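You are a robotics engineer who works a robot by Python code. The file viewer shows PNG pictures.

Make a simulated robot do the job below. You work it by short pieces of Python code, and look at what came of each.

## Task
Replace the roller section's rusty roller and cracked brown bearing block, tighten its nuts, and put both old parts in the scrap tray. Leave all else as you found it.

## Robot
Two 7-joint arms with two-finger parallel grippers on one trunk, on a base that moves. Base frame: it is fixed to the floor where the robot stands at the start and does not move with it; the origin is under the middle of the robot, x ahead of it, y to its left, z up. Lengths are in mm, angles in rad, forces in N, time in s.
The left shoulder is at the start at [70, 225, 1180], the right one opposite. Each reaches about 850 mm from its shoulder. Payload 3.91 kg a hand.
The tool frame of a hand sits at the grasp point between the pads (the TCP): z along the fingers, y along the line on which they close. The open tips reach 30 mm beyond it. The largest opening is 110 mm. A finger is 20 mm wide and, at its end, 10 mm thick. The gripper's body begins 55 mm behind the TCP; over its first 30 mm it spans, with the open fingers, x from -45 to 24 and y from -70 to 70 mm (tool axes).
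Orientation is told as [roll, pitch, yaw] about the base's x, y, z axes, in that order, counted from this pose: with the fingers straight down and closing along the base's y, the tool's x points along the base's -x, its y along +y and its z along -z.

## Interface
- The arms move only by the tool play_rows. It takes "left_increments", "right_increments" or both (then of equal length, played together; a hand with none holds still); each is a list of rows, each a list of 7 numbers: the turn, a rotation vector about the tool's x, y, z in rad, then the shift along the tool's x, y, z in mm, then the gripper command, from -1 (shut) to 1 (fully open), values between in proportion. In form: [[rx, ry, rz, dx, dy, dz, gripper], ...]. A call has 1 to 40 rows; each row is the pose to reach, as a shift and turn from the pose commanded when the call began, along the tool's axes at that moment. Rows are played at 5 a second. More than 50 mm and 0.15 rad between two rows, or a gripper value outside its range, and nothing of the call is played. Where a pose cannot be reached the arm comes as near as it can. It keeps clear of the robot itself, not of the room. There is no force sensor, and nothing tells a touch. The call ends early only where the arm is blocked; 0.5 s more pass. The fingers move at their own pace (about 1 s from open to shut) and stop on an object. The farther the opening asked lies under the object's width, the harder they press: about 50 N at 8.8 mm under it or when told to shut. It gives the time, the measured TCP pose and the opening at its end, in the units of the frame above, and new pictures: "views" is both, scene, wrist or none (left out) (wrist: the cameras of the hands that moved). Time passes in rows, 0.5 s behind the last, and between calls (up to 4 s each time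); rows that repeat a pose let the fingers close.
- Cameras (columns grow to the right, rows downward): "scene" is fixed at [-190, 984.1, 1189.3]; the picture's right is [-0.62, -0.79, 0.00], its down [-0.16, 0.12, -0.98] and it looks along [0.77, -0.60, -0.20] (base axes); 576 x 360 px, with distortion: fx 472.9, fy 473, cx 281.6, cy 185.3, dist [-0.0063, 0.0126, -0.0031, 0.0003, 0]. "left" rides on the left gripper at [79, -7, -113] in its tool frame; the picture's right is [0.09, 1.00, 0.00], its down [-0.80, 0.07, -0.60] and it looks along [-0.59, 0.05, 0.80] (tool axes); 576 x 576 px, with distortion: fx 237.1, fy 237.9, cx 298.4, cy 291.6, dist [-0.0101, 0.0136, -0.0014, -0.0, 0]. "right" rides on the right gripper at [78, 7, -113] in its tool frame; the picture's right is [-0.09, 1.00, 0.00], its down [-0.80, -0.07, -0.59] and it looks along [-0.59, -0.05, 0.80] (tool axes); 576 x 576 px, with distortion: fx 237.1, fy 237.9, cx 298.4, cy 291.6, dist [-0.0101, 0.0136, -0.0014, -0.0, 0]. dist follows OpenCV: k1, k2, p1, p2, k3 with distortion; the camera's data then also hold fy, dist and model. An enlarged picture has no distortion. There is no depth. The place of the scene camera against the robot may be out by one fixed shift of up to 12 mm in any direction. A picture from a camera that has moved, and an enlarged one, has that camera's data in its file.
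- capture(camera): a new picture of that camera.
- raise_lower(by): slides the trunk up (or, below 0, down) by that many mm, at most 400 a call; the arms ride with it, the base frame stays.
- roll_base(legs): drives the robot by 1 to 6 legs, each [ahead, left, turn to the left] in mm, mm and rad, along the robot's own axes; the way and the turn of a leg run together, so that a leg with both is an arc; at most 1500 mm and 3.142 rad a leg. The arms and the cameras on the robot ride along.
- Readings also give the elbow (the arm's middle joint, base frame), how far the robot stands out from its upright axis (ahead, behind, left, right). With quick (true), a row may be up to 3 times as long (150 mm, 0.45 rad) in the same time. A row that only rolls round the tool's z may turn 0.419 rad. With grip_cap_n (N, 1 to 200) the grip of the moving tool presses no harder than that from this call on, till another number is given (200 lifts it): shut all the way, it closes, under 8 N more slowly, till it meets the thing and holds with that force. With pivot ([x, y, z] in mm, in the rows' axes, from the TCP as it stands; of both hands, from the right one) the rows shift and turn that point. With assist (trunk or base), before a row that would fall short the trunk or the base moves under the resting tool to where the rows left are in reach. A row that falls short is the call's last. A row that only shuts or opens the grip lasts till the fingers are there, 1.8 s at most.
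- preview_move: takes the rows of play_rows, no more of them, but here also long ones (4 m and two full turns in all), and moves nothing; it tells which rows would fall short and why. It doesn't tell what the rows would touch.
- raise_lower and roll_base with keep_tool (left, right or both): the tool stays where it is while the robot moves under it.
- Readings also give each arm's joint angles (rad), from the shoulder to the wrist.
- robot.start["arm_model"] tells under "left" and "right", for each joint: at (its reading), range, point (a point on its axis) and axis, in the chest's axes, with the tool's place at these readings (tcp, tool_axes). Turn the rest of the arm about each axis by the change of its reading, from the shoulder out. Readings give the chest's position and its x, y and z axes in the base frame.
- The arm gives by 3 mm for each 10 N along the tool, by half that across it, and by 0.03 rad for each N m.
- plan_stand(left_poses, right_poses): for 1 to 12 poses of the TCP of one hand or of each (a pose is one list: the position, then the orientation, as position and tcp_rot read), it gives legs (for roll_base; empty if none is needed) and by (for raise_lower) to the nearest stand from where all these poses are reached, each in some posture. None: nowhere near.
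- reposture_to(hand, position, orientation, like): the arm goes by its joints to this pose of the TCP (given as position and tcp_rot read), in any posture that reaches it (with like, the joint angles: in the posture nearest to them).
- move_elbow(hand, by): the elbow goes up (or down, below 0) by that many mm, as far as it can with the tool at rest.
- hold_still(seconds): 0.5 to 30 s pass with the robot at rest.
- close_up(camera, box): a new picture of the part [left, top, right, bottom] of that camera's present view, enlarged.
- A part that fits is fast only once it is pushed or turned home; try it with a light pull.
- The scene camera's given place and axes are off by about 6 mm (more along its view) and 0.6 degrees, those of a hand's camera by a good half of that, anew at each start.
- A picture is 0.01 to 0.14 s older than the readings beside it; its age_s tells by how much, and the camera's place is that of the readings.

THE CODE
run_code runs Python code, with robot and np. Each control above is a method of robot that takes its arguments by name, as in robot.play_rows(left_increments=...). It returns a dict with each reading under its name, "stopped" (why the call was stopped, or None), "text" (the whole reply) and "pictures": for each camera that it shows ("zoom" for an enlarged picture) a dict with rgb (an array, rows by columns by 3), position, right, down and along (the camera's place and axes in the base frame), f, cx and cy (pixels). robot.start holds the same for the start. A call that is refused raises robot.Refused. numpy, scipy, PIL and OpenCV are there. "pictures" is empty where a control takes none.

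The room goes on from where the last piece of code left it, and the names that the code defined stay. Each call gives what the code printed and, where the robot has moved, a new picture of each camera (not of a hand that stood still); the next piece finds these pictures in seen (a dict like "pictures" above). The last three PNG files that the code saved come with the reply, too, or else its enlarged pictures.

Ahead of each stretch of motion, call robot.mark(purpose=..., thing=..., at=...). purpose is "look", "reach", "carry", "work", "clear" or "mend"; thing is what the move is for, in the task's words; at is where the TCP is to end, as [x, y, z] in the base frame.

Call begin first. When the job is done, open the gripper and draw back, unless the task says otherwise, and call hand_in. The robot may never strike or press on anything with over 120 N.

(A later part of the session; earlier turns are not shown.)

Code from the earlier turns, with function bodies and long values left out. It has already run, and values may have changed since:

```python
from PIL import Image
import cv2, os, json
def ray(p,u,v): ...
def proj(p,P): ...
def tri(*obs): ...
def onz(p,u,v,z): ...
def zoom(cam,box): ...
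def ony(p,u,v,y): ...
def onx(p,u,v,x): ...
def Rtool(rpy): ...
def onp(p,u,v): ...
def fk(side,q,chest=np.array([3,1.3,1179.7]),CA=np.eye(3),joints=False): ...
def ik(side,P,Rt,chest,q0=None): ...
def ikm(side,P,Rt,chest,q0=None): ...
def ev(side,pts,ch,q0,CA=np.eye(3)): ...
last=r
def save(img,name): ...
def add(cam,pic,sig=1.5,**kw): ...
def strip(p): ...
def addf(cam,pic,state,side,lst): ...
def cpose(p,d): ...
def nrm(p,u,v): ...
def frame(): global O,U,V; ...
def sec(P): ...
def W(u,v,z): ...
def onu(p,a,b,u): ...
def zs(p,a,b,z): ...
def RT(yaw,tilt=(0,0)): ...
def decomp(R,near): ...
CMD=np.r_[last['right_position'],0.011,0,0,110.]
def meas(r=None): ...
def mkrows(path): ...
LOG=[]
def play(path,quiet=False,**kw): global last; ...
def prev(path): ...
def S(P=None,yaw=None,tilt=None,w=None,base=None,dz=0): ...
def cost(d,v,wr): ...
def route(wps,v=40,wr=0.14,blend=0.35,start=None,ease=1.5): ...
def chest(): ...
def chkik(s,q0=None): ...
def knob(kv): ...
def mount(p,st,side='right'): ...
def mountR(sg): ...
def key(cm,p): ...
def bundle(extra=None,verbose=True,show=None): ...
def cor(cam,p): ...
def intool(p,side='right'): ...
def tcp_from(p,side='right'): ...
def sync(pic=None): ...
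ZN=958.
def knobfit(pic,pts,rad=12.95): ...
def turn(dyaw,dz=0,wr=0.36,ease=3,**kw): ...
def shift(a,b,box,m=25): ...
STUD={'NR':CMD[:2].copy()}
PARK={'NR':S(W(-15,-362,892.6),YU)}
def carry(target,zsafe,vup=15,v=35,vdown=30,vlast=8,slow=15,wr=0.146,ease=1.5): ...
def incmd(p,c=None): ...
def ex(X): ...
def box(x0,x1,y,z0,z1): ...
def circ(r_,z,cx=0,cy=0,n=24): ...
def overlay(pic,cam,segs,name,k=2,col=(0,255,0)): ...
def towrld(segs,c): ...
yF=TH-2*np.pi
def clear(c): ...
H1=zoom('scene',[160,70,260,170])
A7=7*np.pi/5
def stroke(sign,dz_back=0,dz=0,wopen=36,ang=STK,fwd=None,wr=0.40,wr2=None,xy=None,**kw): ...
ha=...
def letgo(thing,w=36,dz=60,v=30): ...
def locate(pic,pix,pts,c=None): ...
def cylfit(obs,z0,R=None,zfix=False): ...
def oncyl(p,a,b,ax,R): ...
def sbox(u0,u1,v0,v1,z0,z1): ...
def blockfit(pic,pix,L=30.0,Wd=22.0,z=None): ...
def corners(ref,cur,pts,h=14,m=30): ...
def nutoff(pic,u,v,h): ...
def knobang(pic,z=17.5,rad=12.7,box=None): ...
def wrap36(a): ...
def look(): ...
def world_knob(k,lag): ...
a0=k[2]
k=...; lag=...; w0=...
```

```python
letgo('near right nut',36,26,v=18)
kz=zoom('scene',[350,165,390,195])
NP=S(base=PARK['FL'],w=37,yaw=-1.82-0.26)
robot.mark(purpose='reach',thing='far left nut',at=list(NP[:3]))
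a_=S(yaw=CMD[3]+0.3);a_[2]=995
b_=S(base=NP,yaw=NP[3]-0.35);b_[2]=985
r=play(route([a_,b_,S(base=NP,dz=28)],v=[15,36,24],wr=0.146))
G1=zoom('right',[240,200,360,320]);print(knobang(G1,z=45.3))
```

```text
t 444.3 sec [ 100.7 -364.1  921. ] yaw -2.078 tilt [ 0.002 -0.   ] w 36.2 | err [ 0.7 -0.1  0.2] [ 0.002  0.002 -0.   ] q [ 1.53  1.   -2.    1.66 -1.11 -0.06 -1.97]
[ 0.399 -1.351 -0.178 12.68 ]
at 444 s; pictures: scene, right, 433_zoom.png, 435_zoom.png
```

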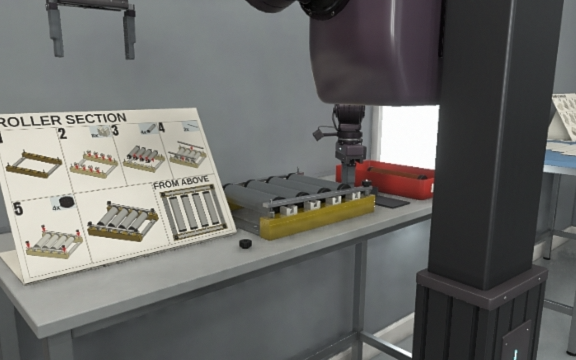

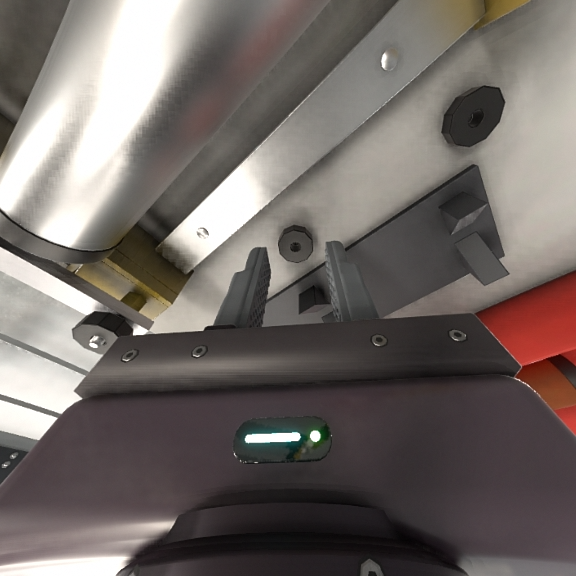

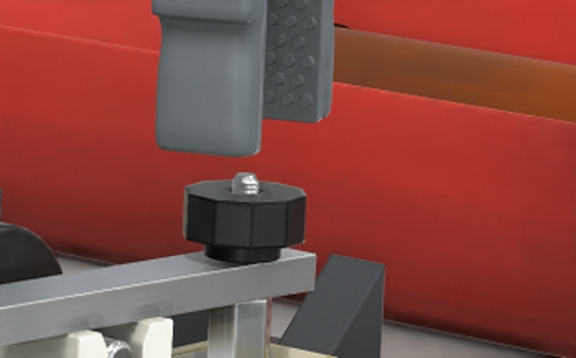

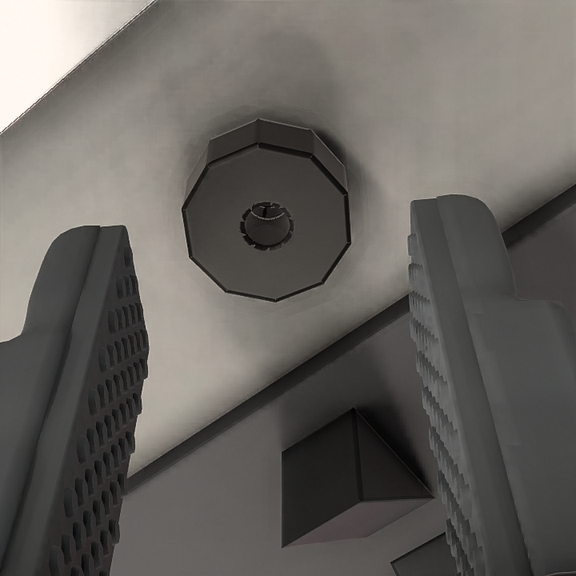

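```python
off=nutoff(G1,267,225,921-875.6);print(off)
g=S(base=NP,P=np.r_[CMD[:2]+off[:2],892.4],yaw=CMD[3]+0.02)
r=play(route([S(base=g,dz=12),g],v=[14,8])+[S(base=g,w=0)])
H0=zoom('right',[240,220,360,340]);print(knobang(H0))
robot.mark(purpose='carry',thing='far left nut',at=list(np.r_[STUD['FL'],962]))
up=S();up[2]=992
m_=S(W(245,-50,986),-2.3)
ov=S(np.r_[STUD['FL'],981],-2.3)
p=route([S(dz=15),up,m_,ov,S(base=ov,dz=-2.5)],v=[15,30,36,14,4],wr=0.146)
print(min(min(clear(s)[k_] for k_ in ('body','back','flange','cam')) for s in p));pr=prev(p)
if 'every row' in pr['text']: r=play(p)
H2=zoom('right',[240,190,360,310])
bd=zoom('scene',[160,70,260,170]);print('board shift',shift(H1,bd,(60,150,230,330)))
```

```text
[-0.764  0.99   0.   ]
t 446.6 sec [ 100.  -362.2  891.7] yaw -2.057 tilt [-0.002 -0.004] w 24.5 | err [ 0.6  0.8 -0.7] [ 0.003 -0.002 -0.004] q [ 1.52  0.96 -2.07  1.63 -1.03 -0.06 -1.99]
[-1.044 -0.463  0.    12.655]
10.482919503495829
every row is in reach
t 451.1 sec [253.    3.6 977.8] yaw -2.293 tilt [-0.     0.001] w 24.5 | err [ 3.4  3.8 -0.7] [ 0.007 -0.     0.001] q [ 1.54 -0.36 -2.17  0.47 -1.24  0.5  -1.48]
board shift (0.0, 0.0, 1.0)
at 451 s; pictures: scene, right, 438_zoom.png, 441_zoom.png, 442_zoom.png
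```

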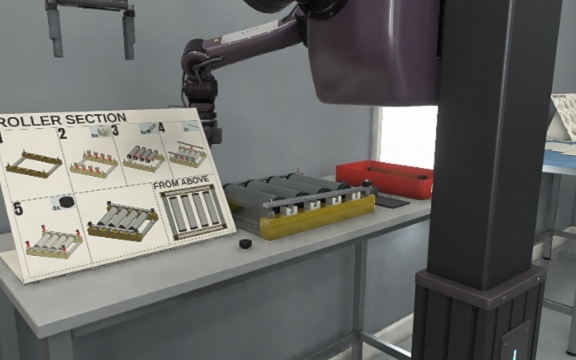

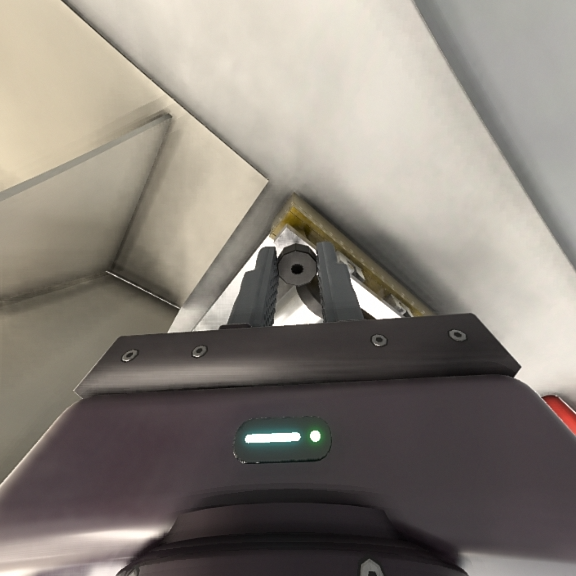

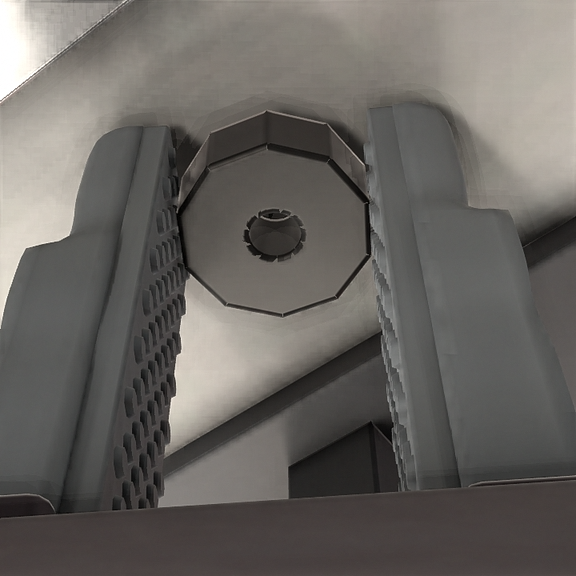

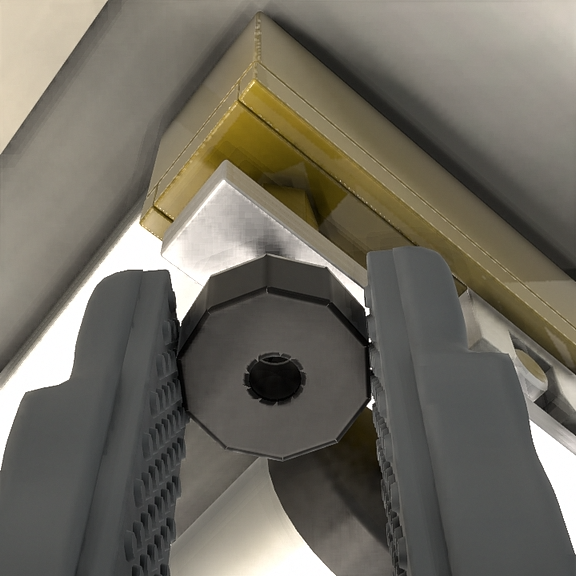

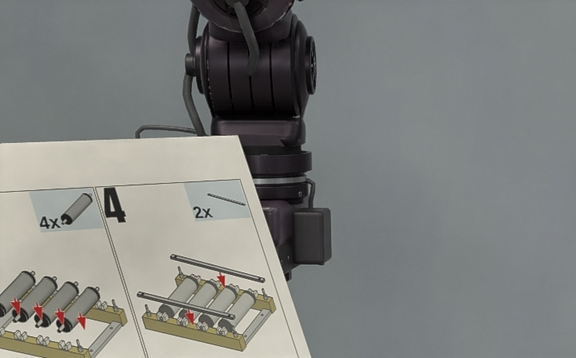

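```python
su=sec(np.r_[STUD['FL'],0]);print(su,last['chest position'])
RC=[(su[0]+15.4,su[1]+17.6,904.3),(su[0]-15.4,su[1]+17.6,904.3),(su[0]+15.4,su[1]+17.6,861.8)]
print(locate(H2,[(255,80),(140,224),(259,12)],RC))
P,Rt=tcp_from(H2);print(sec(P),decomp(Rt,CMD[3]))
print('knob in tool',knobang(H2))
# the same measure on the picture with the nut on its stud, as a check
print(locate(ha,[(157,25),(135,40)],[(su[0]-11.4,su[1]+17.6,904.3),(su[0]-15.4,su[1]+17.6,904.3)],S(np.r_[STUD['FL'],961.6],-1.82)))
```

```text
[249.4   0.1   0. ] [249.8, 370.9, 1329.6]
(array([ 1.9 ,  2.31, -1.83]), np.float64(1.3))
[252.519   2.599 979.645] (np.float64(-2.297420498931554), array([0.   , 0.003]))
knob in tool [-0.99  -0.134  0.021 12.434]
(array([-0.41, -0.77, -3.  ]), np.float64(2.4))
at 451 s; pictures: none, as the robot has not moved
```

```python
t_=S(P=CMD[:3]-1.9*U-2.5*V)
r=play([t_,t_])
H2b=zoom('right',[240,190,360,310])
cur=corners(H2,H2b,[(255,80),(146,222),(259,16)],h=12,m=30);cur=[np.array(c_)+d_ for c_,d_ in zip(cur,[(0,0),(-6,2),(0,-4)])];print(cur)
o,_=locate(H2b,cur,RC);print('hand',sec(CMD[:3])+o,_,'by pose',sec(tcp_from(H2b)[0]))
```

```text
t 452.0 sec [250.7  -0.5 979.4] yaw -2.301 tilt [-0.002  0.001] w 24.5 | err [3.  2.1 0.9] [-0.001 -0.002  0.001] q [ 1.54 -0.33 -2.14  0.52 -1.24  0.46 -1.47]
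[array([249.03,  58.1 ]), array([135.41, 206.95]), array([248.54,  29.94])]
hand [257.53   4.25 999.58] 17.4 by pose [251.203  -0.17  977.899]
at 452 s; pictures: scene, 445_zoom.png
```

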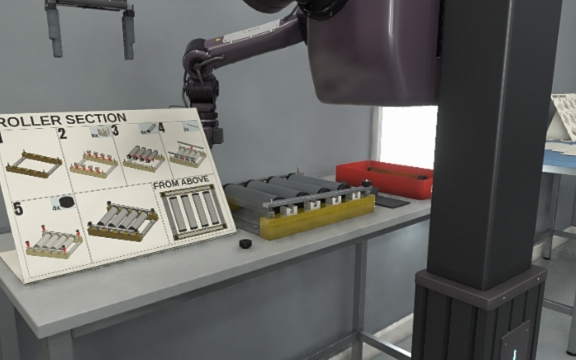

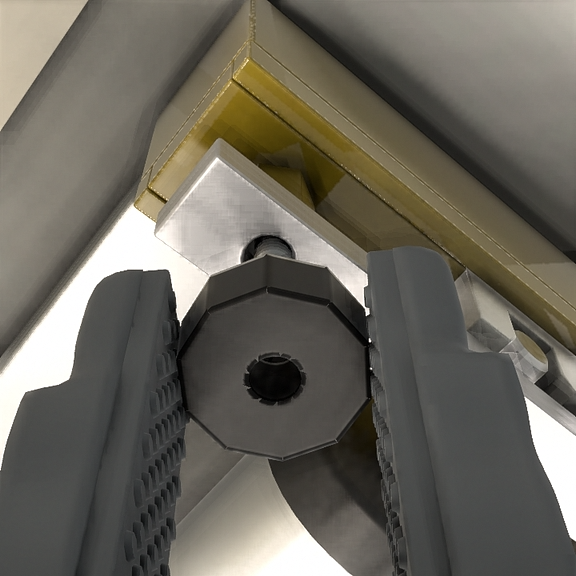

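```python
q=incmd(H2b)
for z in (977,978.5):
    d=np.mean([np.array(a[:2])-zs(q,*px,a[2]+CMD[2]-z)[:2] for a,px in zip(RC[:2],[(249,58),(135,207)])],0)
    print(z,'hand minus stud',sec(CMD[:3])[:2]+d-su[:2])
t_=S();t_[2]=971
r=play(route([t_],v=3,ease=1))
H2c=zoom('right',[240,190,360,310])
if meas()[2]<973.5:
    t2=S(np.r_[(STUD['FL']+CMD[:2])/2,960.5])
    r=play(route([t2],v=5,ease=1))
H2=zoom('right',[240,220,360,340])
```

```text
977 hand minus stud [-0.033 -0.316]
978.5 hand minus stud [ 0.451 -0.077]
t 453.3 sec [251.9   0.8 971.7] yaw -2.301 tilt [-0.001  0.001] w 24.5 | err [4.2 3.5 0.7] [-0.001 -0.001  0.001] q [ 1.53 -0.34 -2.15  0.5  -1.23  0.47 -1.47]
t 454.5 sec [250.9  -0.  963.5] yaw -2.301 tilt [-0.002  0.001] w 24.5 | err [2.4 1.3 3. ] [-0.001 -0.002  0.001] q [ 1.52 -0.36 -2.24  0.48 -1.18  0.54 -1.43]
at 454 s; pictures: scene, right, 448_zoom.png, 450_zoom.png
```

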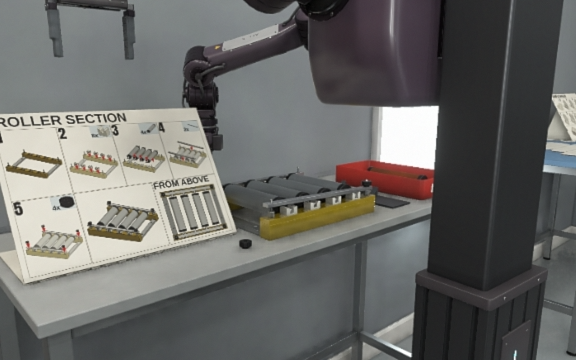

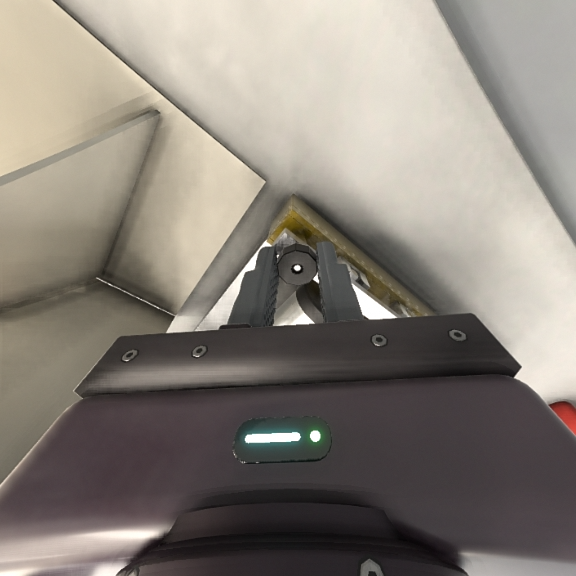

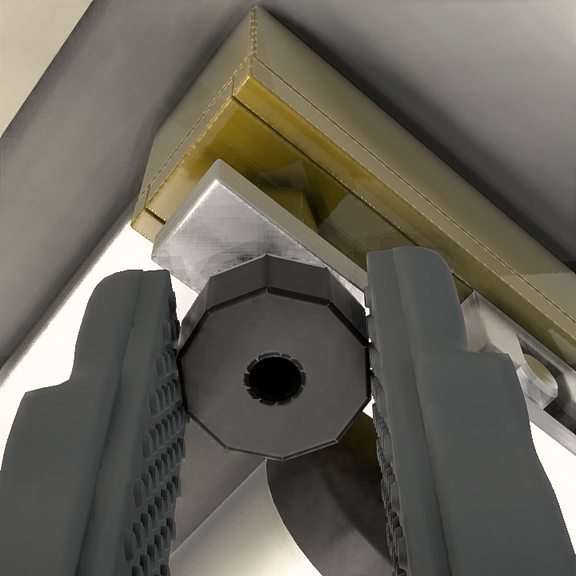

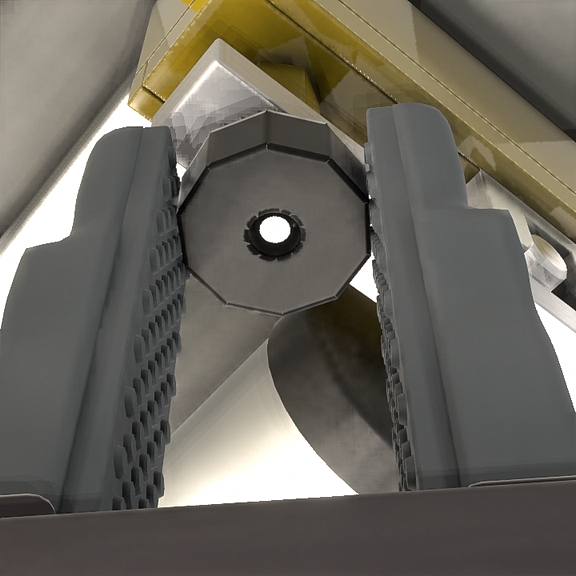

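```python
robot.mark(purpose='work',thing='far left nut',at=list(np.r_[STUD['FL'],957]))
tot=CMD[3]-yF
XY=W(248.9,-0.6,0)[:2]
r=play(route([S(np.r_[XY,960],yF)],wr=0.34,ease=3))
H3=zoom('right',[240,220,360,340]);print(knobang(H3))
```

```text
t 457.8 sec [249.4  -0.3 962.8] yaw -6.219 tilt [-0.004  0.004] w 24.5 | err [0.5 0.3 2.8] [-0.001 -0.004  0.004] q [ 1.52 -0.37 -2.26  0.48 -1.18  0.55  2.5 ]
[-0.743 -0.11   0.008 13.045]
at 458 s; pictures: scene, right, 453_zoom.png
```

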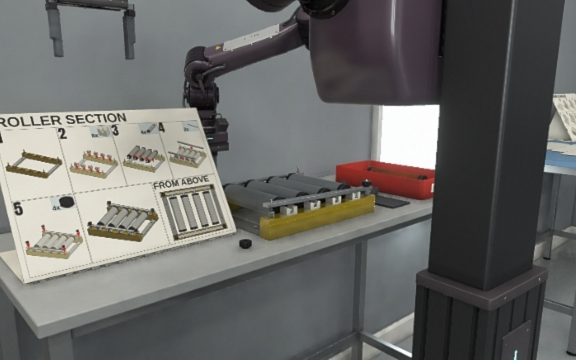

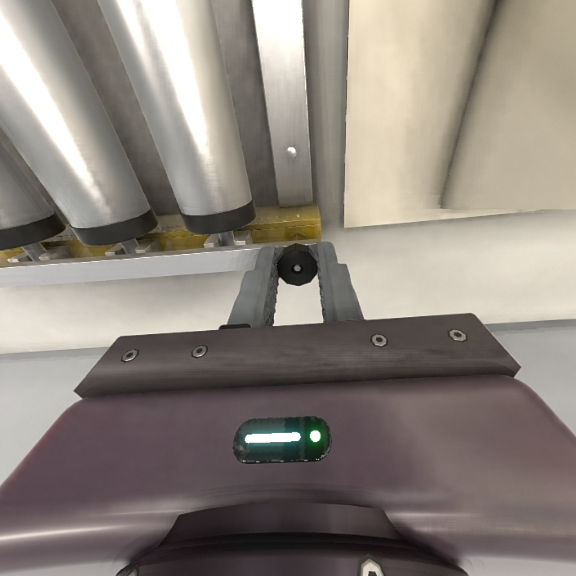

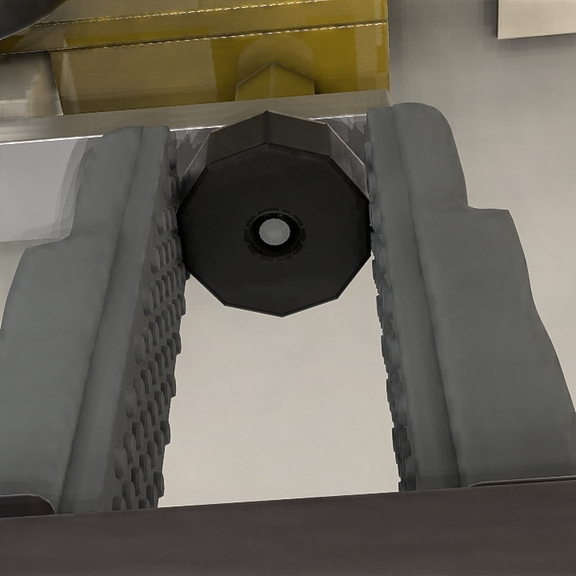

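```python
def rundown(n,ang,xy,yend):
    global tot,H3,k
    for i in range(n):
        H3=zoom('right',[240,220,360,340]);k=knobang(H3)
        corr=float(np.clip(-(k[2]+0.01),-0.08,0.08))
        hgt=4-tot/2/np.pi
        back=ang+corr;fwd=CMD[3]+back-yend
        zb=max(957.3,ZN+hgt-0.4);ze=max(957.2,zb-fwd/2/np.pi-0.1)
        r=stroke(-1,dz_back=zb-CMD[2],dz=ze-zb,ang=back,fwd=fwd,xy=xy);tot+=fwd
        print('   angle before %.3f turns %.2f'%(k[2],tot/2/np.pi))
        if r['stopped']: break
    H3=zoom('right',[240,220,360,340]);k=knobang(H3);print(k)
rundown(6,A7,XY,yF)
bd=zoom('scene',[160,70,260,170]);print('board shift',shift(H1,bd,(60,150,230,330)))
```

```text
t 465.2 sec [249.7  -0.2 960.1] yaw -6.228 tilt [-0.003  0.003] w 23.1 | err [ 0.8  0.5 -0.1] [-0.01  -0.003  0.003] q [ 1.5  -0.37 -2.24  0.46 -1.19  0.53  2.49]
   angle before 0.009 turns 1.32
t 472.9 sec [247.9  -0.2 959.4] yaw -6.227 tilt [-0.003  0.009] w 24.1 | err [-1.   0.3 -0.1] [-0.009 -0.003  0.009] q [ 1.5  -0.37 -2.24  0.46 -1.19  0.54  2.48]
   angle before -0.093 turns 2.03
t 480.4 sec [248.1  -0.3 959.3] yaw -6.228 tilt [-0.004  0.005] w 24.2 | err [-0.8  0.3  0.5] [-0.01  -0.004  0.005] q [ 1.52 -0.36 -2.26  0.5  -1.17  0.55  2.52]
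   angle before 0.031 turns 2.73
t 488.0 sec [249.4  -0.1 958.4] yaw -6.224 tilt [-0.004  0.009] w 23.2 | err [0.5 0.5 0.3] [-0.006 -0.004  0.009] q [ 1.5  -0.38 -2.28  0.45 -1.17  0.57  2.5 ]
   angle before -0.057 turns 3.43
t 495.3 sec [249.2  -0.1 957.4] yaw -6.212 tilt [-0.004  0.005] w 24.4 | err [0.3 0.5 0. ] [ 0.006 -0.004  0.005] q [ 1.51 -0.37 -2.26  0.49 -1.17  0.55  2.5 ]
   angle before 0.067 turns 4.12
t 502.7 sec [247.7   0.9 957.3] yaw -6.220 tilt [-0.009  0.009] w 23.1 | err [-1.2  1.4  0.1] [-0.002 -0.009  0.009] q [ 1.53 -0.37 -2.31  0.52 -1.13  0.6   2.56]
   angle before 0.005 turns 4.82
[-2.54  -0.234 -0.08  13.225]
board shift (-0.0, 0.0, 1.0)
at 503 s; pictures: scene, right, 465_zoom.png, 467_zoom.png, 468_zoom.png
```

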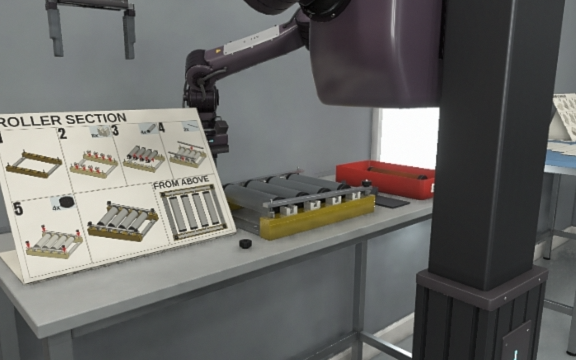

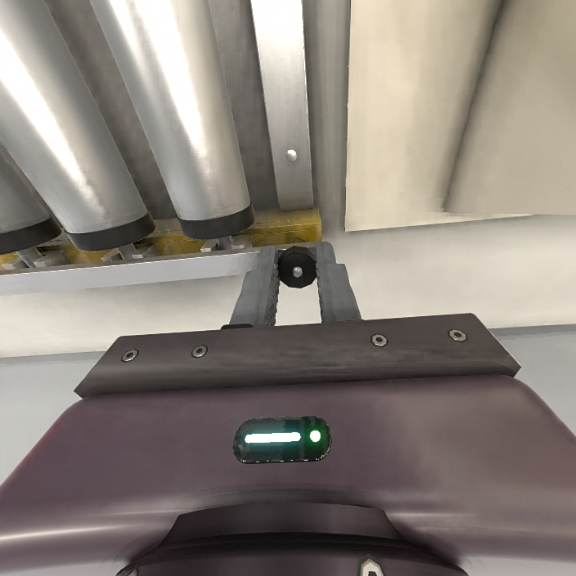

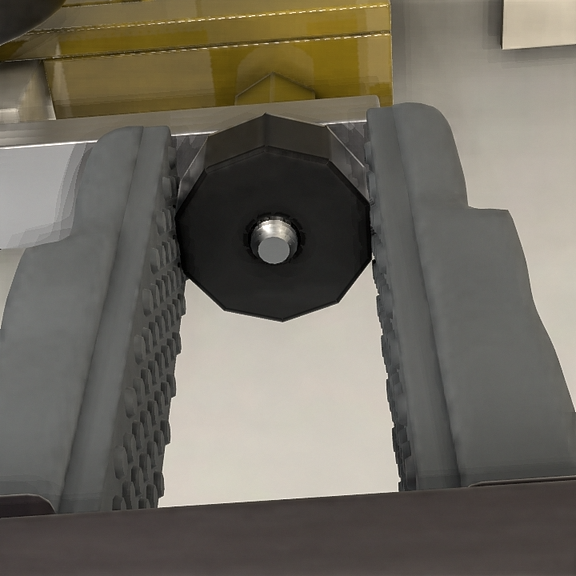

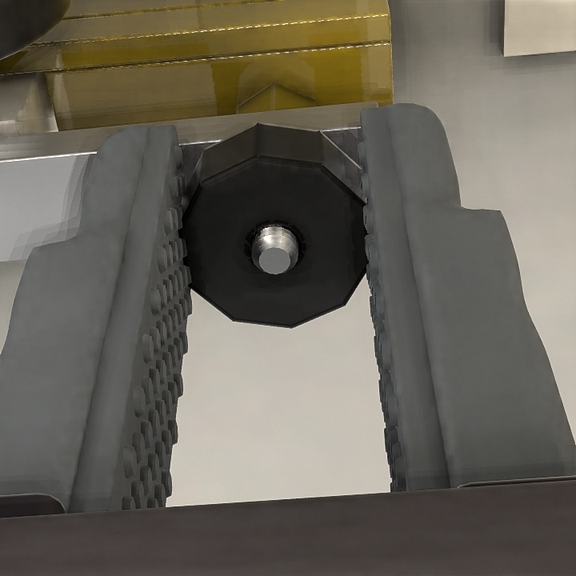

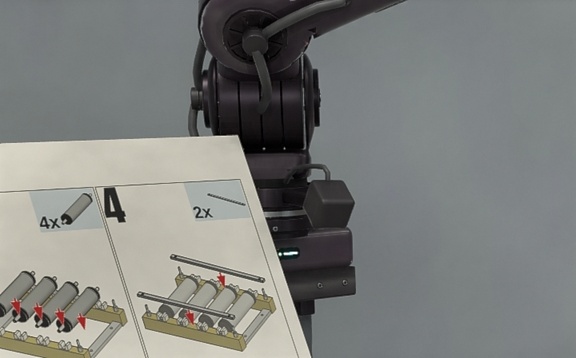

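```python
def snug(xy,flats,first,maxsteps=6,step=0.2):
    global k,lag,H3,tot
    corr=float(np.clip(-(k[2]+0.01),-0.12,0.12))
    r=stroke(-1,dz_back=957.3-CMD[2],dz=-0.1,ang=flats*np.pi/5+corr,fwd=first,wr2=0.22,xy=xy);tot+=first
    H3,k,lag=look();a0=k[2];print('   turns %.2f lag %.3f'%(tot/2/np.pi,lag),k)
    for i in range(maxsteps):
        w0=world_knob(k,lag)
        r=play(route([S(yaw=CMD[3]-step)],wr=0.11,ease=1))
        H3,k,lag=look();mv=wrap36(world_knob(k,lag)-w0);tot-=mv
        print('   turns %.2f slip %.3f lag %.3f moved %.3f'%(tot/2/np.pi,wrap36(k[2]-a0),lag,mv),k)
        if abs(wrap36(k[2]-a0))>0.07 or lag>0.05 or r['stopped']: break
snug(W(249.6,-0.3,0)[:2],6,2.5)
```

```text
t 510.0 sec [248.4  -2.6 957.9] yaw -4.856 tilt [-0.011  0.002] w 23.4 | err [-1.  -2.4  0.7] [ 0.022 -0.011  0.002] q [ 1.52 -0.36 -2.27  0.51 -1.16  0.55  1.16]
   turns 5.22 lag 0.021 [-2.619 -0.128  0.034 12.662]
t 511.0 sec [250.3  -0.7 958.6] yaw -5.057 tilt [-0.011  0.001] w 23.3 | err [ 0.8 -0.4  1.4] [ 0.021 -0.011  0.001] q [ 1.52 -0.38 -2.31  0.49 -1.14  0.58  1.38]
   turns 5.24 slip -0.089 lag 0.020 moved -0.112 [-1.693 -0.144 -0.055 12.659]
at 511 s; pictures: scene, right, 471_zoom.png, 473_zoom.png
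```

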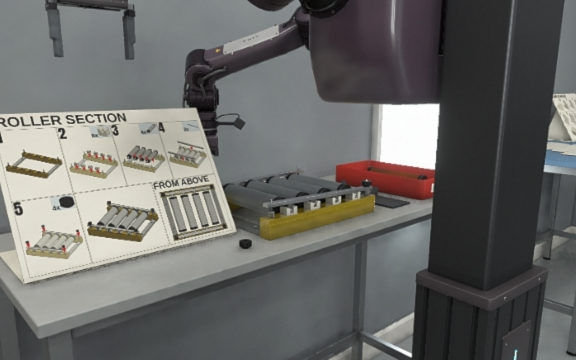

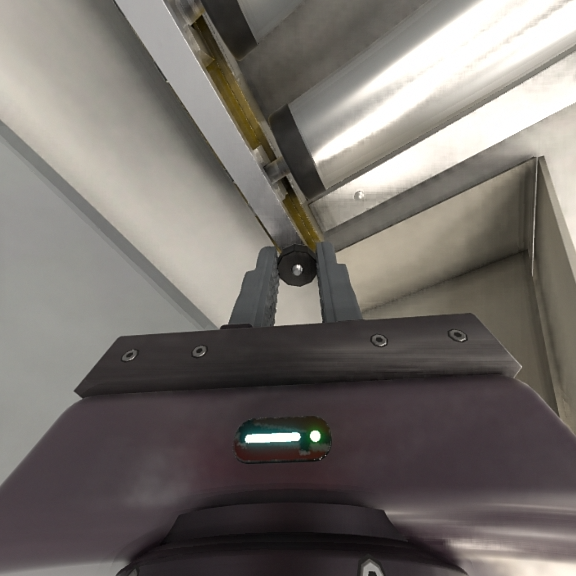

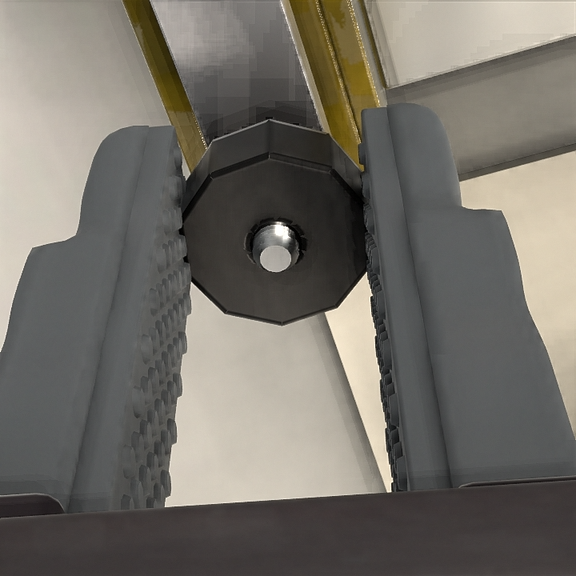

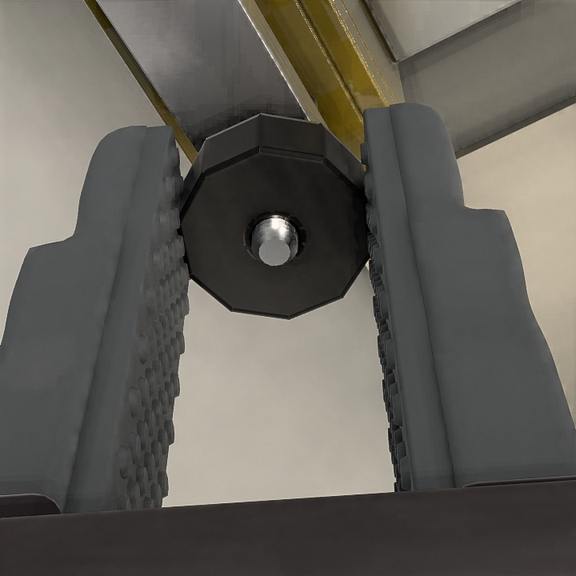

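```python
def lastsnug(xy,fwd=0.36):
    global k,lag,H3,tot
    w0=world_knob(k,lag)
    r=stroke(-1,dz_back=0,dz=0,wopen=32,ang=lag-k[2]+0.02,fwd=fwd,wr2=0.08,xy=xy)
    H3,k,lag=look();mv=wrap36(world_knob(k,lag)-w0+0.15)-0.15;tot-=mv
    print(k,'lag %.3f'%lag,'knob moved %.3f turns %.3f'%(mv,tot/2/np.pi))
lastsnug(W(249.8,0.6,0)[:2])
```

```text
t 515.0 sec [252.6   3.1 956.3] yaw -5.336 tilt [-0.002 -0.004] w 23.2 | err [ 2.6  2.6 -0.9] [ 0.007 -0.002 -0.004] q [ 1.51 -0.37 -2.28  0.48 -1.14  0.55  1.64]
[ 4.014 -0.155 -0.402 12.938] lag 0.005 knob moved 0.067 turns 5.225
at 515 s; pictures: scene, right, 476_zoom.png
```

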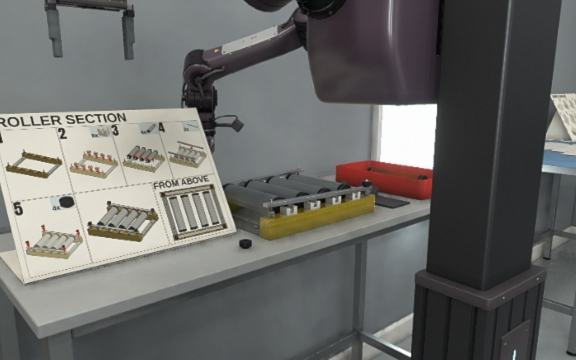

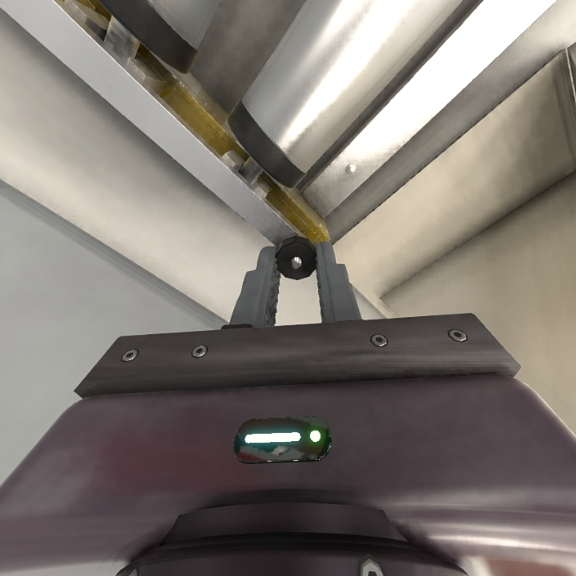

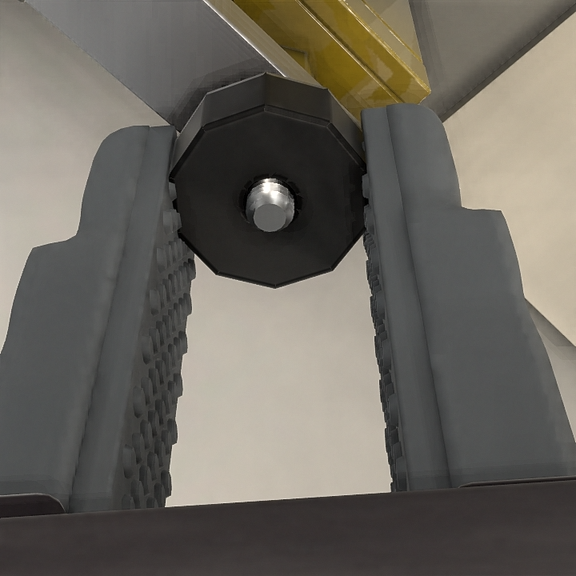

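```python
print(knobfit(H3,[(266,110),(329,123),(332,270),(275,288),(218,275),(180,235),(203,126)]))
for L_ in LOG[-4:]: print(L_[0],sec(L_[1][:3]),L_[1][3].round(3),sec(L_[2][:3]),L_[2][3:].round(3))
P,Rt=tcp_from(H3);print(sec(P),decomp(Rt,CMD[3]));print(last['text'])
a=zoom('right',[265,225,330,290])
```

```text
(array([ 3.788, -0.059, 17.489,  0.045]), np.float64(0.46))
502.7 [248.9  -0.6 957.2] -6.218 [247.745   0.865 957.3  ] [-6.22  -0.009  0.009 23.1  ]
510.0 [249.6  -0.3 957.2] -4.878 [248.422  -2.587 957.9  ] [-4.856 -0.011  0.002 23.4  ]
511.0 [249.6  -0.3 957.2] -5.078 [250.348  -0.708 958.6  ] [-5.057 -0.011  0.001 23.3  ]
515.0 [249.8   0.6 957.2] -5.343 [252.598   3.053 956.3  ] [-5.336 -0.002 -0.004 23.2  ]
[253.809   3.277 956.021] (np.float64(-5.3390113945968185), array([-0.002, -0.006]))
time: 515.0
left_position: [685.1, 717.7, 1250.1]
left_tcp_rot: [-0.002, 0.002, 0.011]
left_grip_width: 110.1
left_joint angles: [-0.302, 2.381, 0.433, 1.845, -1.321, 0.728, 2.248]
left_elbow: [395.1, 799.2, 1537.2]
right_position: [832.5, 431.3, 956.3]
right_tcp_rot: [-0.004, -0.001, 0.947]
right_grip_width: 23.2
right_joint angles: [1.508, -0.374, -2.278, 0.482, -1.145, 0.552, 1.639]
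right_elbow: [588.6, 269.9, 1301.7]
right joints allow a turn about the tool's z of: [0.0, -4.887]
trunk travel left (down, up): [-824.0, 116.0]
robot x, y, heading: [242.4, 371.8, 0.013]
stands out: [649.0, 265.0, 510.0, 293.0]
chest position: [249.8, 372.2, 1331.4]
chest axes: [[0.9999, 0.0101, -0.0049], [-0.0101, 0.9999, -0.0024], [0.0049, 0.0024, 1.0]]
at 515 s; pictures: 478_zoom.png
```

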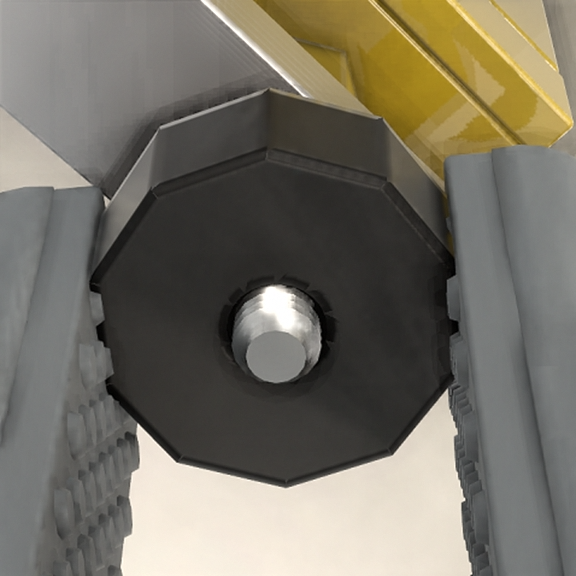

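```python
def knobang(pic,z=17.5,rad=12.7,xr=(-5,5.1)):
    t=intool(pic);g=cv2.GaussianBlur(cv2.cvtColor(pic['rgb'],cv2.COLOR_RGB2GRAY).astype(np.float32),(0,0),1.0)
    g=np.log(g+12);E=np.hypot(cv2.Sobel(g,cv2.CV_32F,1,0),cv2.Sobel(g,cv2.CV_32F,0,1));E=cv2.GaussianBlur(np.minimum(E,0.8),(0,0),1.2)
    from scipy.ndimage import map_coordinates
    from scipy.optimize import minimize
    s=np.linspace(0,1,8,endpoint=False)[:,None,None]
    def score(x):
        a=x[2]+np.arange(11)*np.pi/5;Vv=np.c_[x[0]+x[3]*np.cos(a),x[1]+x[3]*np.sin(a)]
        P=(Vv[:-1]*(1-s)+Vv[1:]*s).reshape(-1,2);P=P[np.abs(P[:,1])<10.5]
        q=proj(t,np.c_[P,np.full(len(P),z)]);return -map_coordinates(E,[q[:,1],q[:,0]],order=1).mean()
    c=sorted([(score([x,0,a,rad]),x,a) for x in np.arange(xr[0],xr[1],0.3) for a in np.arange(-0.314,0.314,0.04)])[:4]
    b=min([minimize(score,[x,0,a,rad],method='Nelder-Mead',options=dict(initial_simplex=np.array([x,0,a,rad])+np.r_[np.zeros((1,4)),np.diag([.2,.2,.02,.15])],xatol=.003,fatol=1e-5)) for _,x,a in c],key=lambda r_:r_.fun)
    x=b.x.round(3);x[2]=wrap36(x[2]);return x
H3,k,lag=look();print(k,lag);w0=world_knob(k,lag)
p=route([S(P=CMD[:3]-1.0*U-1.2*V,yaw=CMD[3]-0.12)],wr=0.06,ease=1);pr=prev(p)
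if 'every row' in pr['text']:
    r=play(p)
    H3,k,lag=look();print(k,'lag %.3f moved %.3f'%(lag,wrap36(world_knob(k,lag)-w0)))
```

```text
[ 3.638 -0.212  0.047 12.766] 0.0051749344167335565
every row is in reach
t 516.1 sec [253.    2.7 956.4] yaw -5.455 tilt [-0.005 -0.004] w 23.2 | err [ 4.   3.6 -0.8] [ 0.008 -0.005 -0.004] q [ 1.52 -0.36 -2.28  0.51 -1.13  0.56  1.78]
[ 3.66  -0.22   0.054 12.756] lag 0.008 moved -0.125
at 516 s; pictures: scene, right, 479_zoom.png, 482_zoom.png
```

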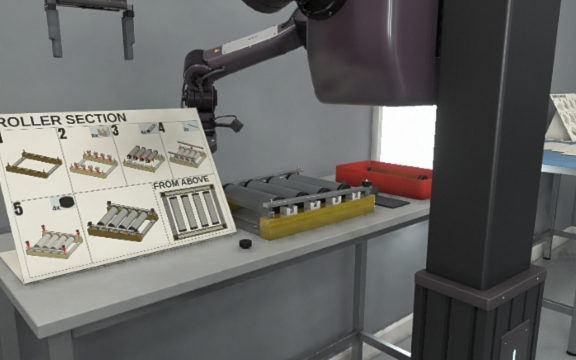

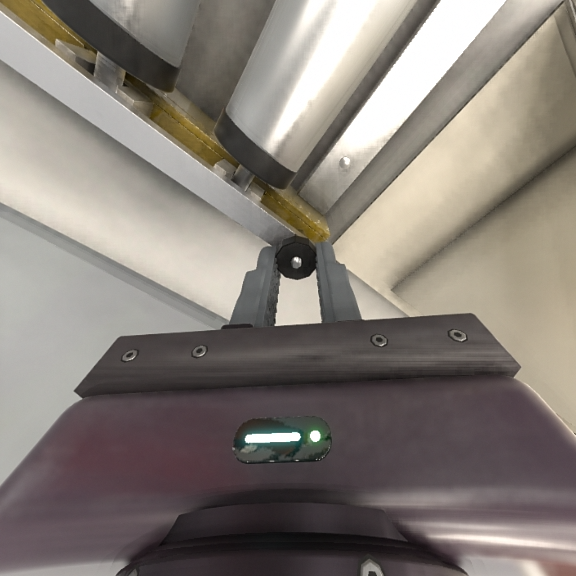

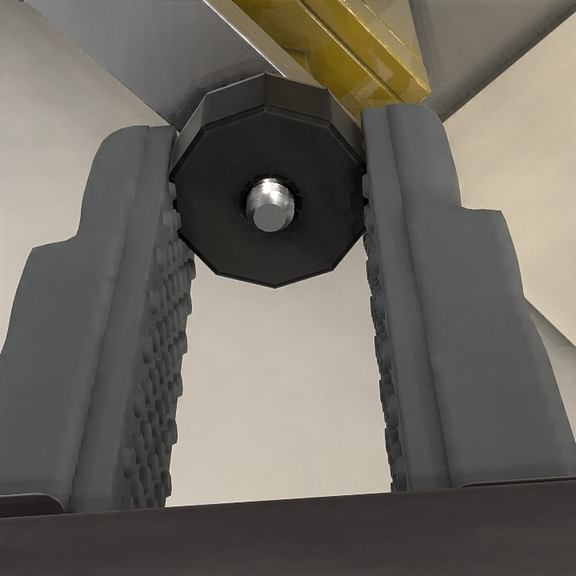

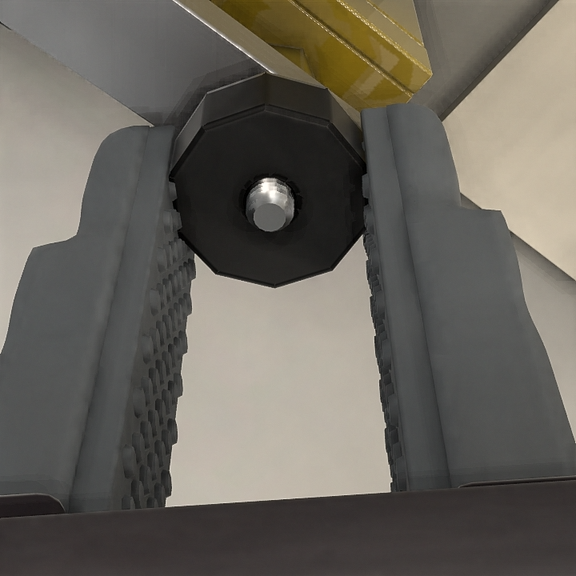

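```python
import glob
print(sorted(os.listdir('pics'))[-8:])
def load(n):
    p=dict(H3);p['rgb']=np.array(Image.open('pics/%03d_zoom.png'%n).convert('RGB'));return p
tiles=[]
ids=[(50-0,'x')]
for n in (50,379,406,420,427,430,465,467,471,473,476,482):
    try: p=load(n)
    except Exception as e: print(n,e);continue
    if p['rgb'].shape[0]!=576: print(n,'skip');continue
    k_=knobang(p);c=proj(intool(p),[k_[0],k_[1],17.5])[0]
    x0,y0=int(round(c[0]))-48,int(round(c[1]))-48
    t=cv2.resize(p['rgb'][y0:y0+96,x0:x0+96],None,fx=3,fy=3,interpolation=cv2.INTER_CUBIC)
    t=np.clip((t/255.)**0.6*255,0,255).astype(np.uint8)
    for h in (2,3,4,5):
        q=(proj(intool(p),[k_[0],k_[1],17.5-h])[0]-[x0,y0]+0.5)*3
        cv2.line(t,(int(q[0])-70,int(q[1])),(int(q[0])-55,int(q[1])),(0,255,0),1)
    cv2.putText(t,str(n),(5,20),0,0.6,(255,255,0),1);tiles.append(t);print(n,k_,c)
while len(tiles)%4: tiles.append(np.zeros_like(tiles[0]))
save(np.vstack([np.hstack(tiles[i:i+4]) for i in range(0,len(tiles),4)]),'ov1.png')
```

```text
['482_zoom.json', '482_zoom.png', '483_left.json', '483_left.png', '483_right.json', '483_right.png', '483_scene.json', '483_scene.png']
50 [-0.637 -0.046 -0.011 12.702] [274.521 232.599]
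379 [-0.162 -0.022 -0.087 12.608] [274.357 229.414]
406 [ 1.154  0.001 -0.056 12.928] [273.562 220.551]
420 [ 0.569 -0.055 -0.074 13.036] [273.561 224.531]
427 [ 1.295 -0.126 -0.002 13.118] [272.468 219.676]
430 [ 1.215 -0.149 -0.116 13.096] [272.349 220.232]
465 [-1.869 -0.176  0.009 12.801] [274.421 240.845]
467 [-3.116 -0.1   -0.091 12.727] [275.91  248.983]
471 [-2.619 -0.129  0.034 12.663] [275.328 245.748]
473 [-1.701 -0.14  -0.054 12.66 ] [274.575 239.714]
476 [ 3.636 -0.211  0.047 12.765] [270.031 203.736]
482 [ 3.66  -0.22   0.054 12.756] [269.941 203.576]
at 516 s; pictures: ov1.png
```

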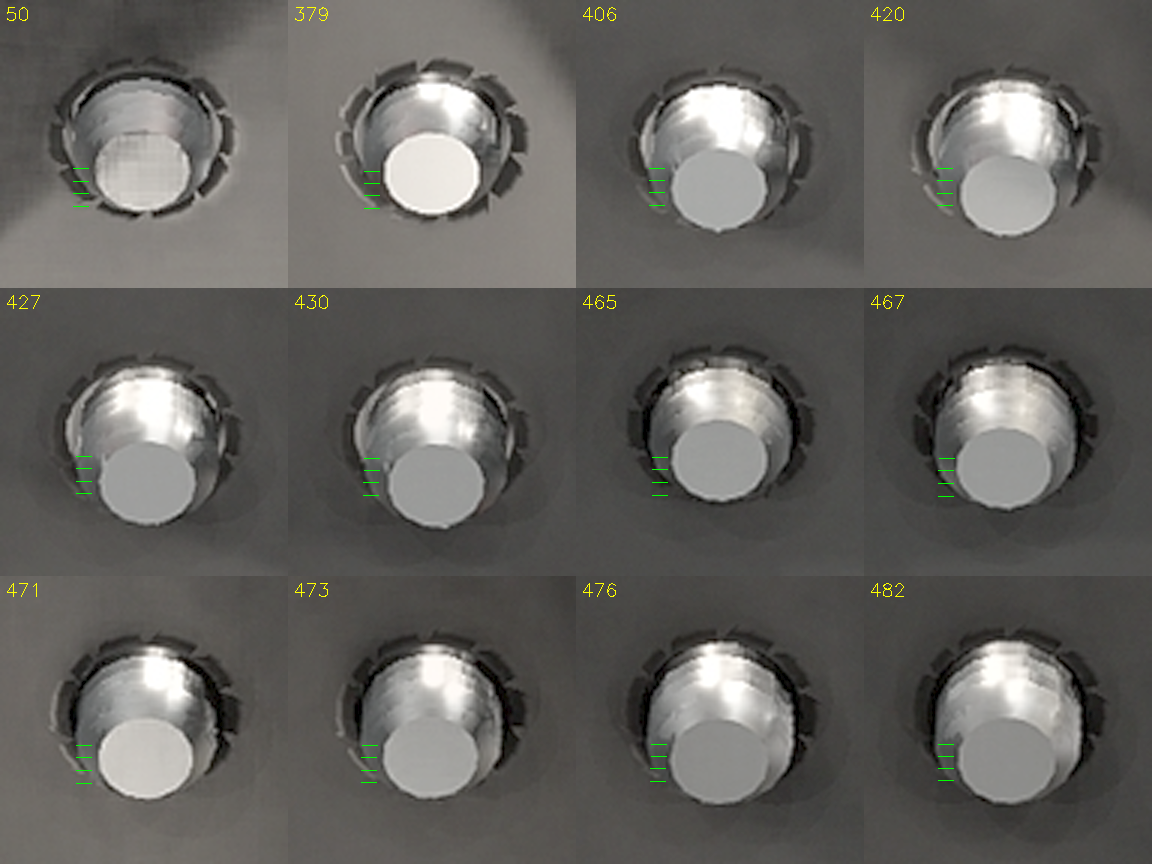

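```python
wk=world_knob(k,lag);print('knob world angle',wk)
robot.mark(purpose='mend',thing='far left nut',at=list(np.r_[STUD['FL'],957.3]))
s0=S(w=34)
r=play([s0,S(base=s0,P=W(248.2,-1.4,957.6),yaw=wk+0.008),S(base=s0,P=W(248.2,-1.4,957.6),yaw=wk+0.008)])
H3,k,lag=look();print(k,'lag %.3f'%lag,'world',world_knob(k,lag))
```

```text
knob world angle -5.50915175631688
t 518.3 sec [247.8  -1.5 957.8] yaw -5.496 tilt [-0.005  0.001] w 34.0 | err [-0.4 -0.2  0.2] [ 0.005 -0.005  0.001] q [ 1.53 -0.33 -2.24  0.56 -1.15  0.52  1.81]
[-2.255 -0.172  0.018 13.06 ] lag 0.005 world -5.514335913771311
at 518 s; pictures: scene, right, 485_zoom.png
```

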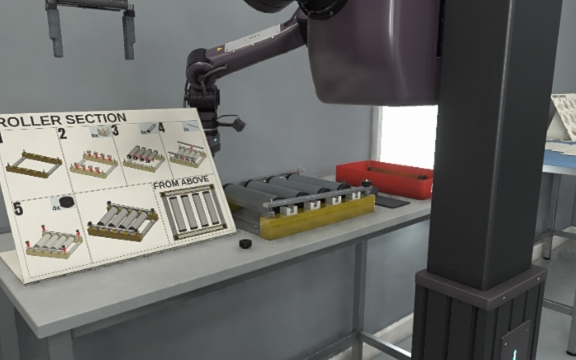

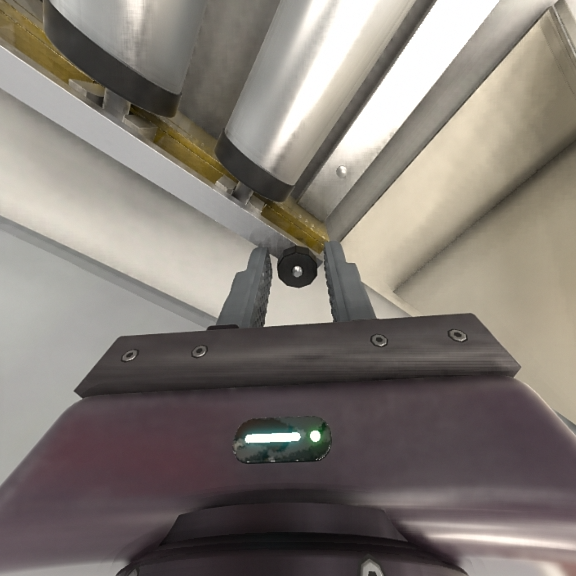

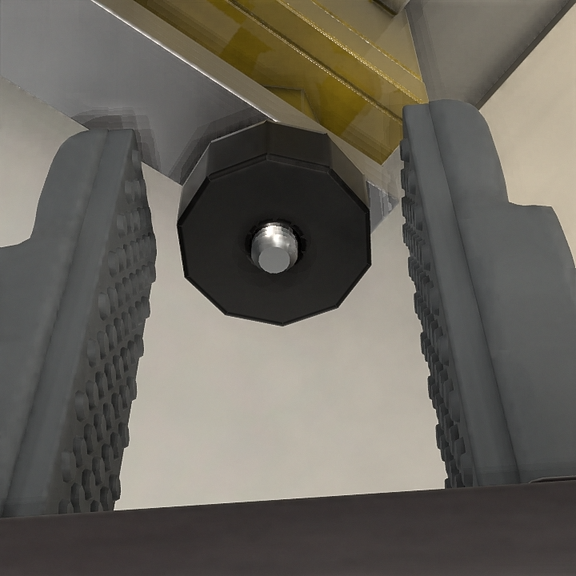

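```python
Z0=zoom('right',[275,245,320,290])
s1=S(P=W(248.9,-0.7,957.8))
r=play([s1,s1,S(base=s1,w=0)])
H3,k,lag=look();print(k,'lag %.3f'%lag)
robot.mark(purpose='work',thing='far left nut',at=list(CMD[:3]))
for i in range(3):
    w0=world_knob(k,lag)
    r=play(route([S(yaw=CMD[3]-0.2)],wr=0.11,ease=1))
    H3,k,lag=look();mv=wrap36(world_knob(k,lag)-w0)
    print('   lag %.3f moved %.3f'%(lag,mv),k)
    if mv>-0.14 or lag>0.02 or r['stopped']: break
Z1=zoom('right',[275,245,320,290])
```

```text
t 519.4 sec [249.6  -0.8 958.1] yaw -5.499 tilt [-0.003 -0.003] w 23.0 | err [ 0.7 -0.   0.3] [ 0.002 -0.003 -0.003] q [ 1.54 -0.33 -2.22  0.57 -1.15  0.5   1.81]
[-0.654 -0.034  0.007 12.947] lag 0.003
t 520.3 sec [249.8  -0.3 958.1] yaw -5.681 tilt [-0.007 -0.005] w 24.5 | err [0.8 0.5 0.3] [ 0.02  -0.007 -0.005] q [ 1.51 -0.34 -2.19  0.51 -1.2   0.48  1.94]
   lag 0.020 moved -0.015 [-0.353 -0.051 -0.161 12.954]
at 520 s; pictures: scene, right, 489_zoom.png, 491_zoom.png, 492_zoom.png
```

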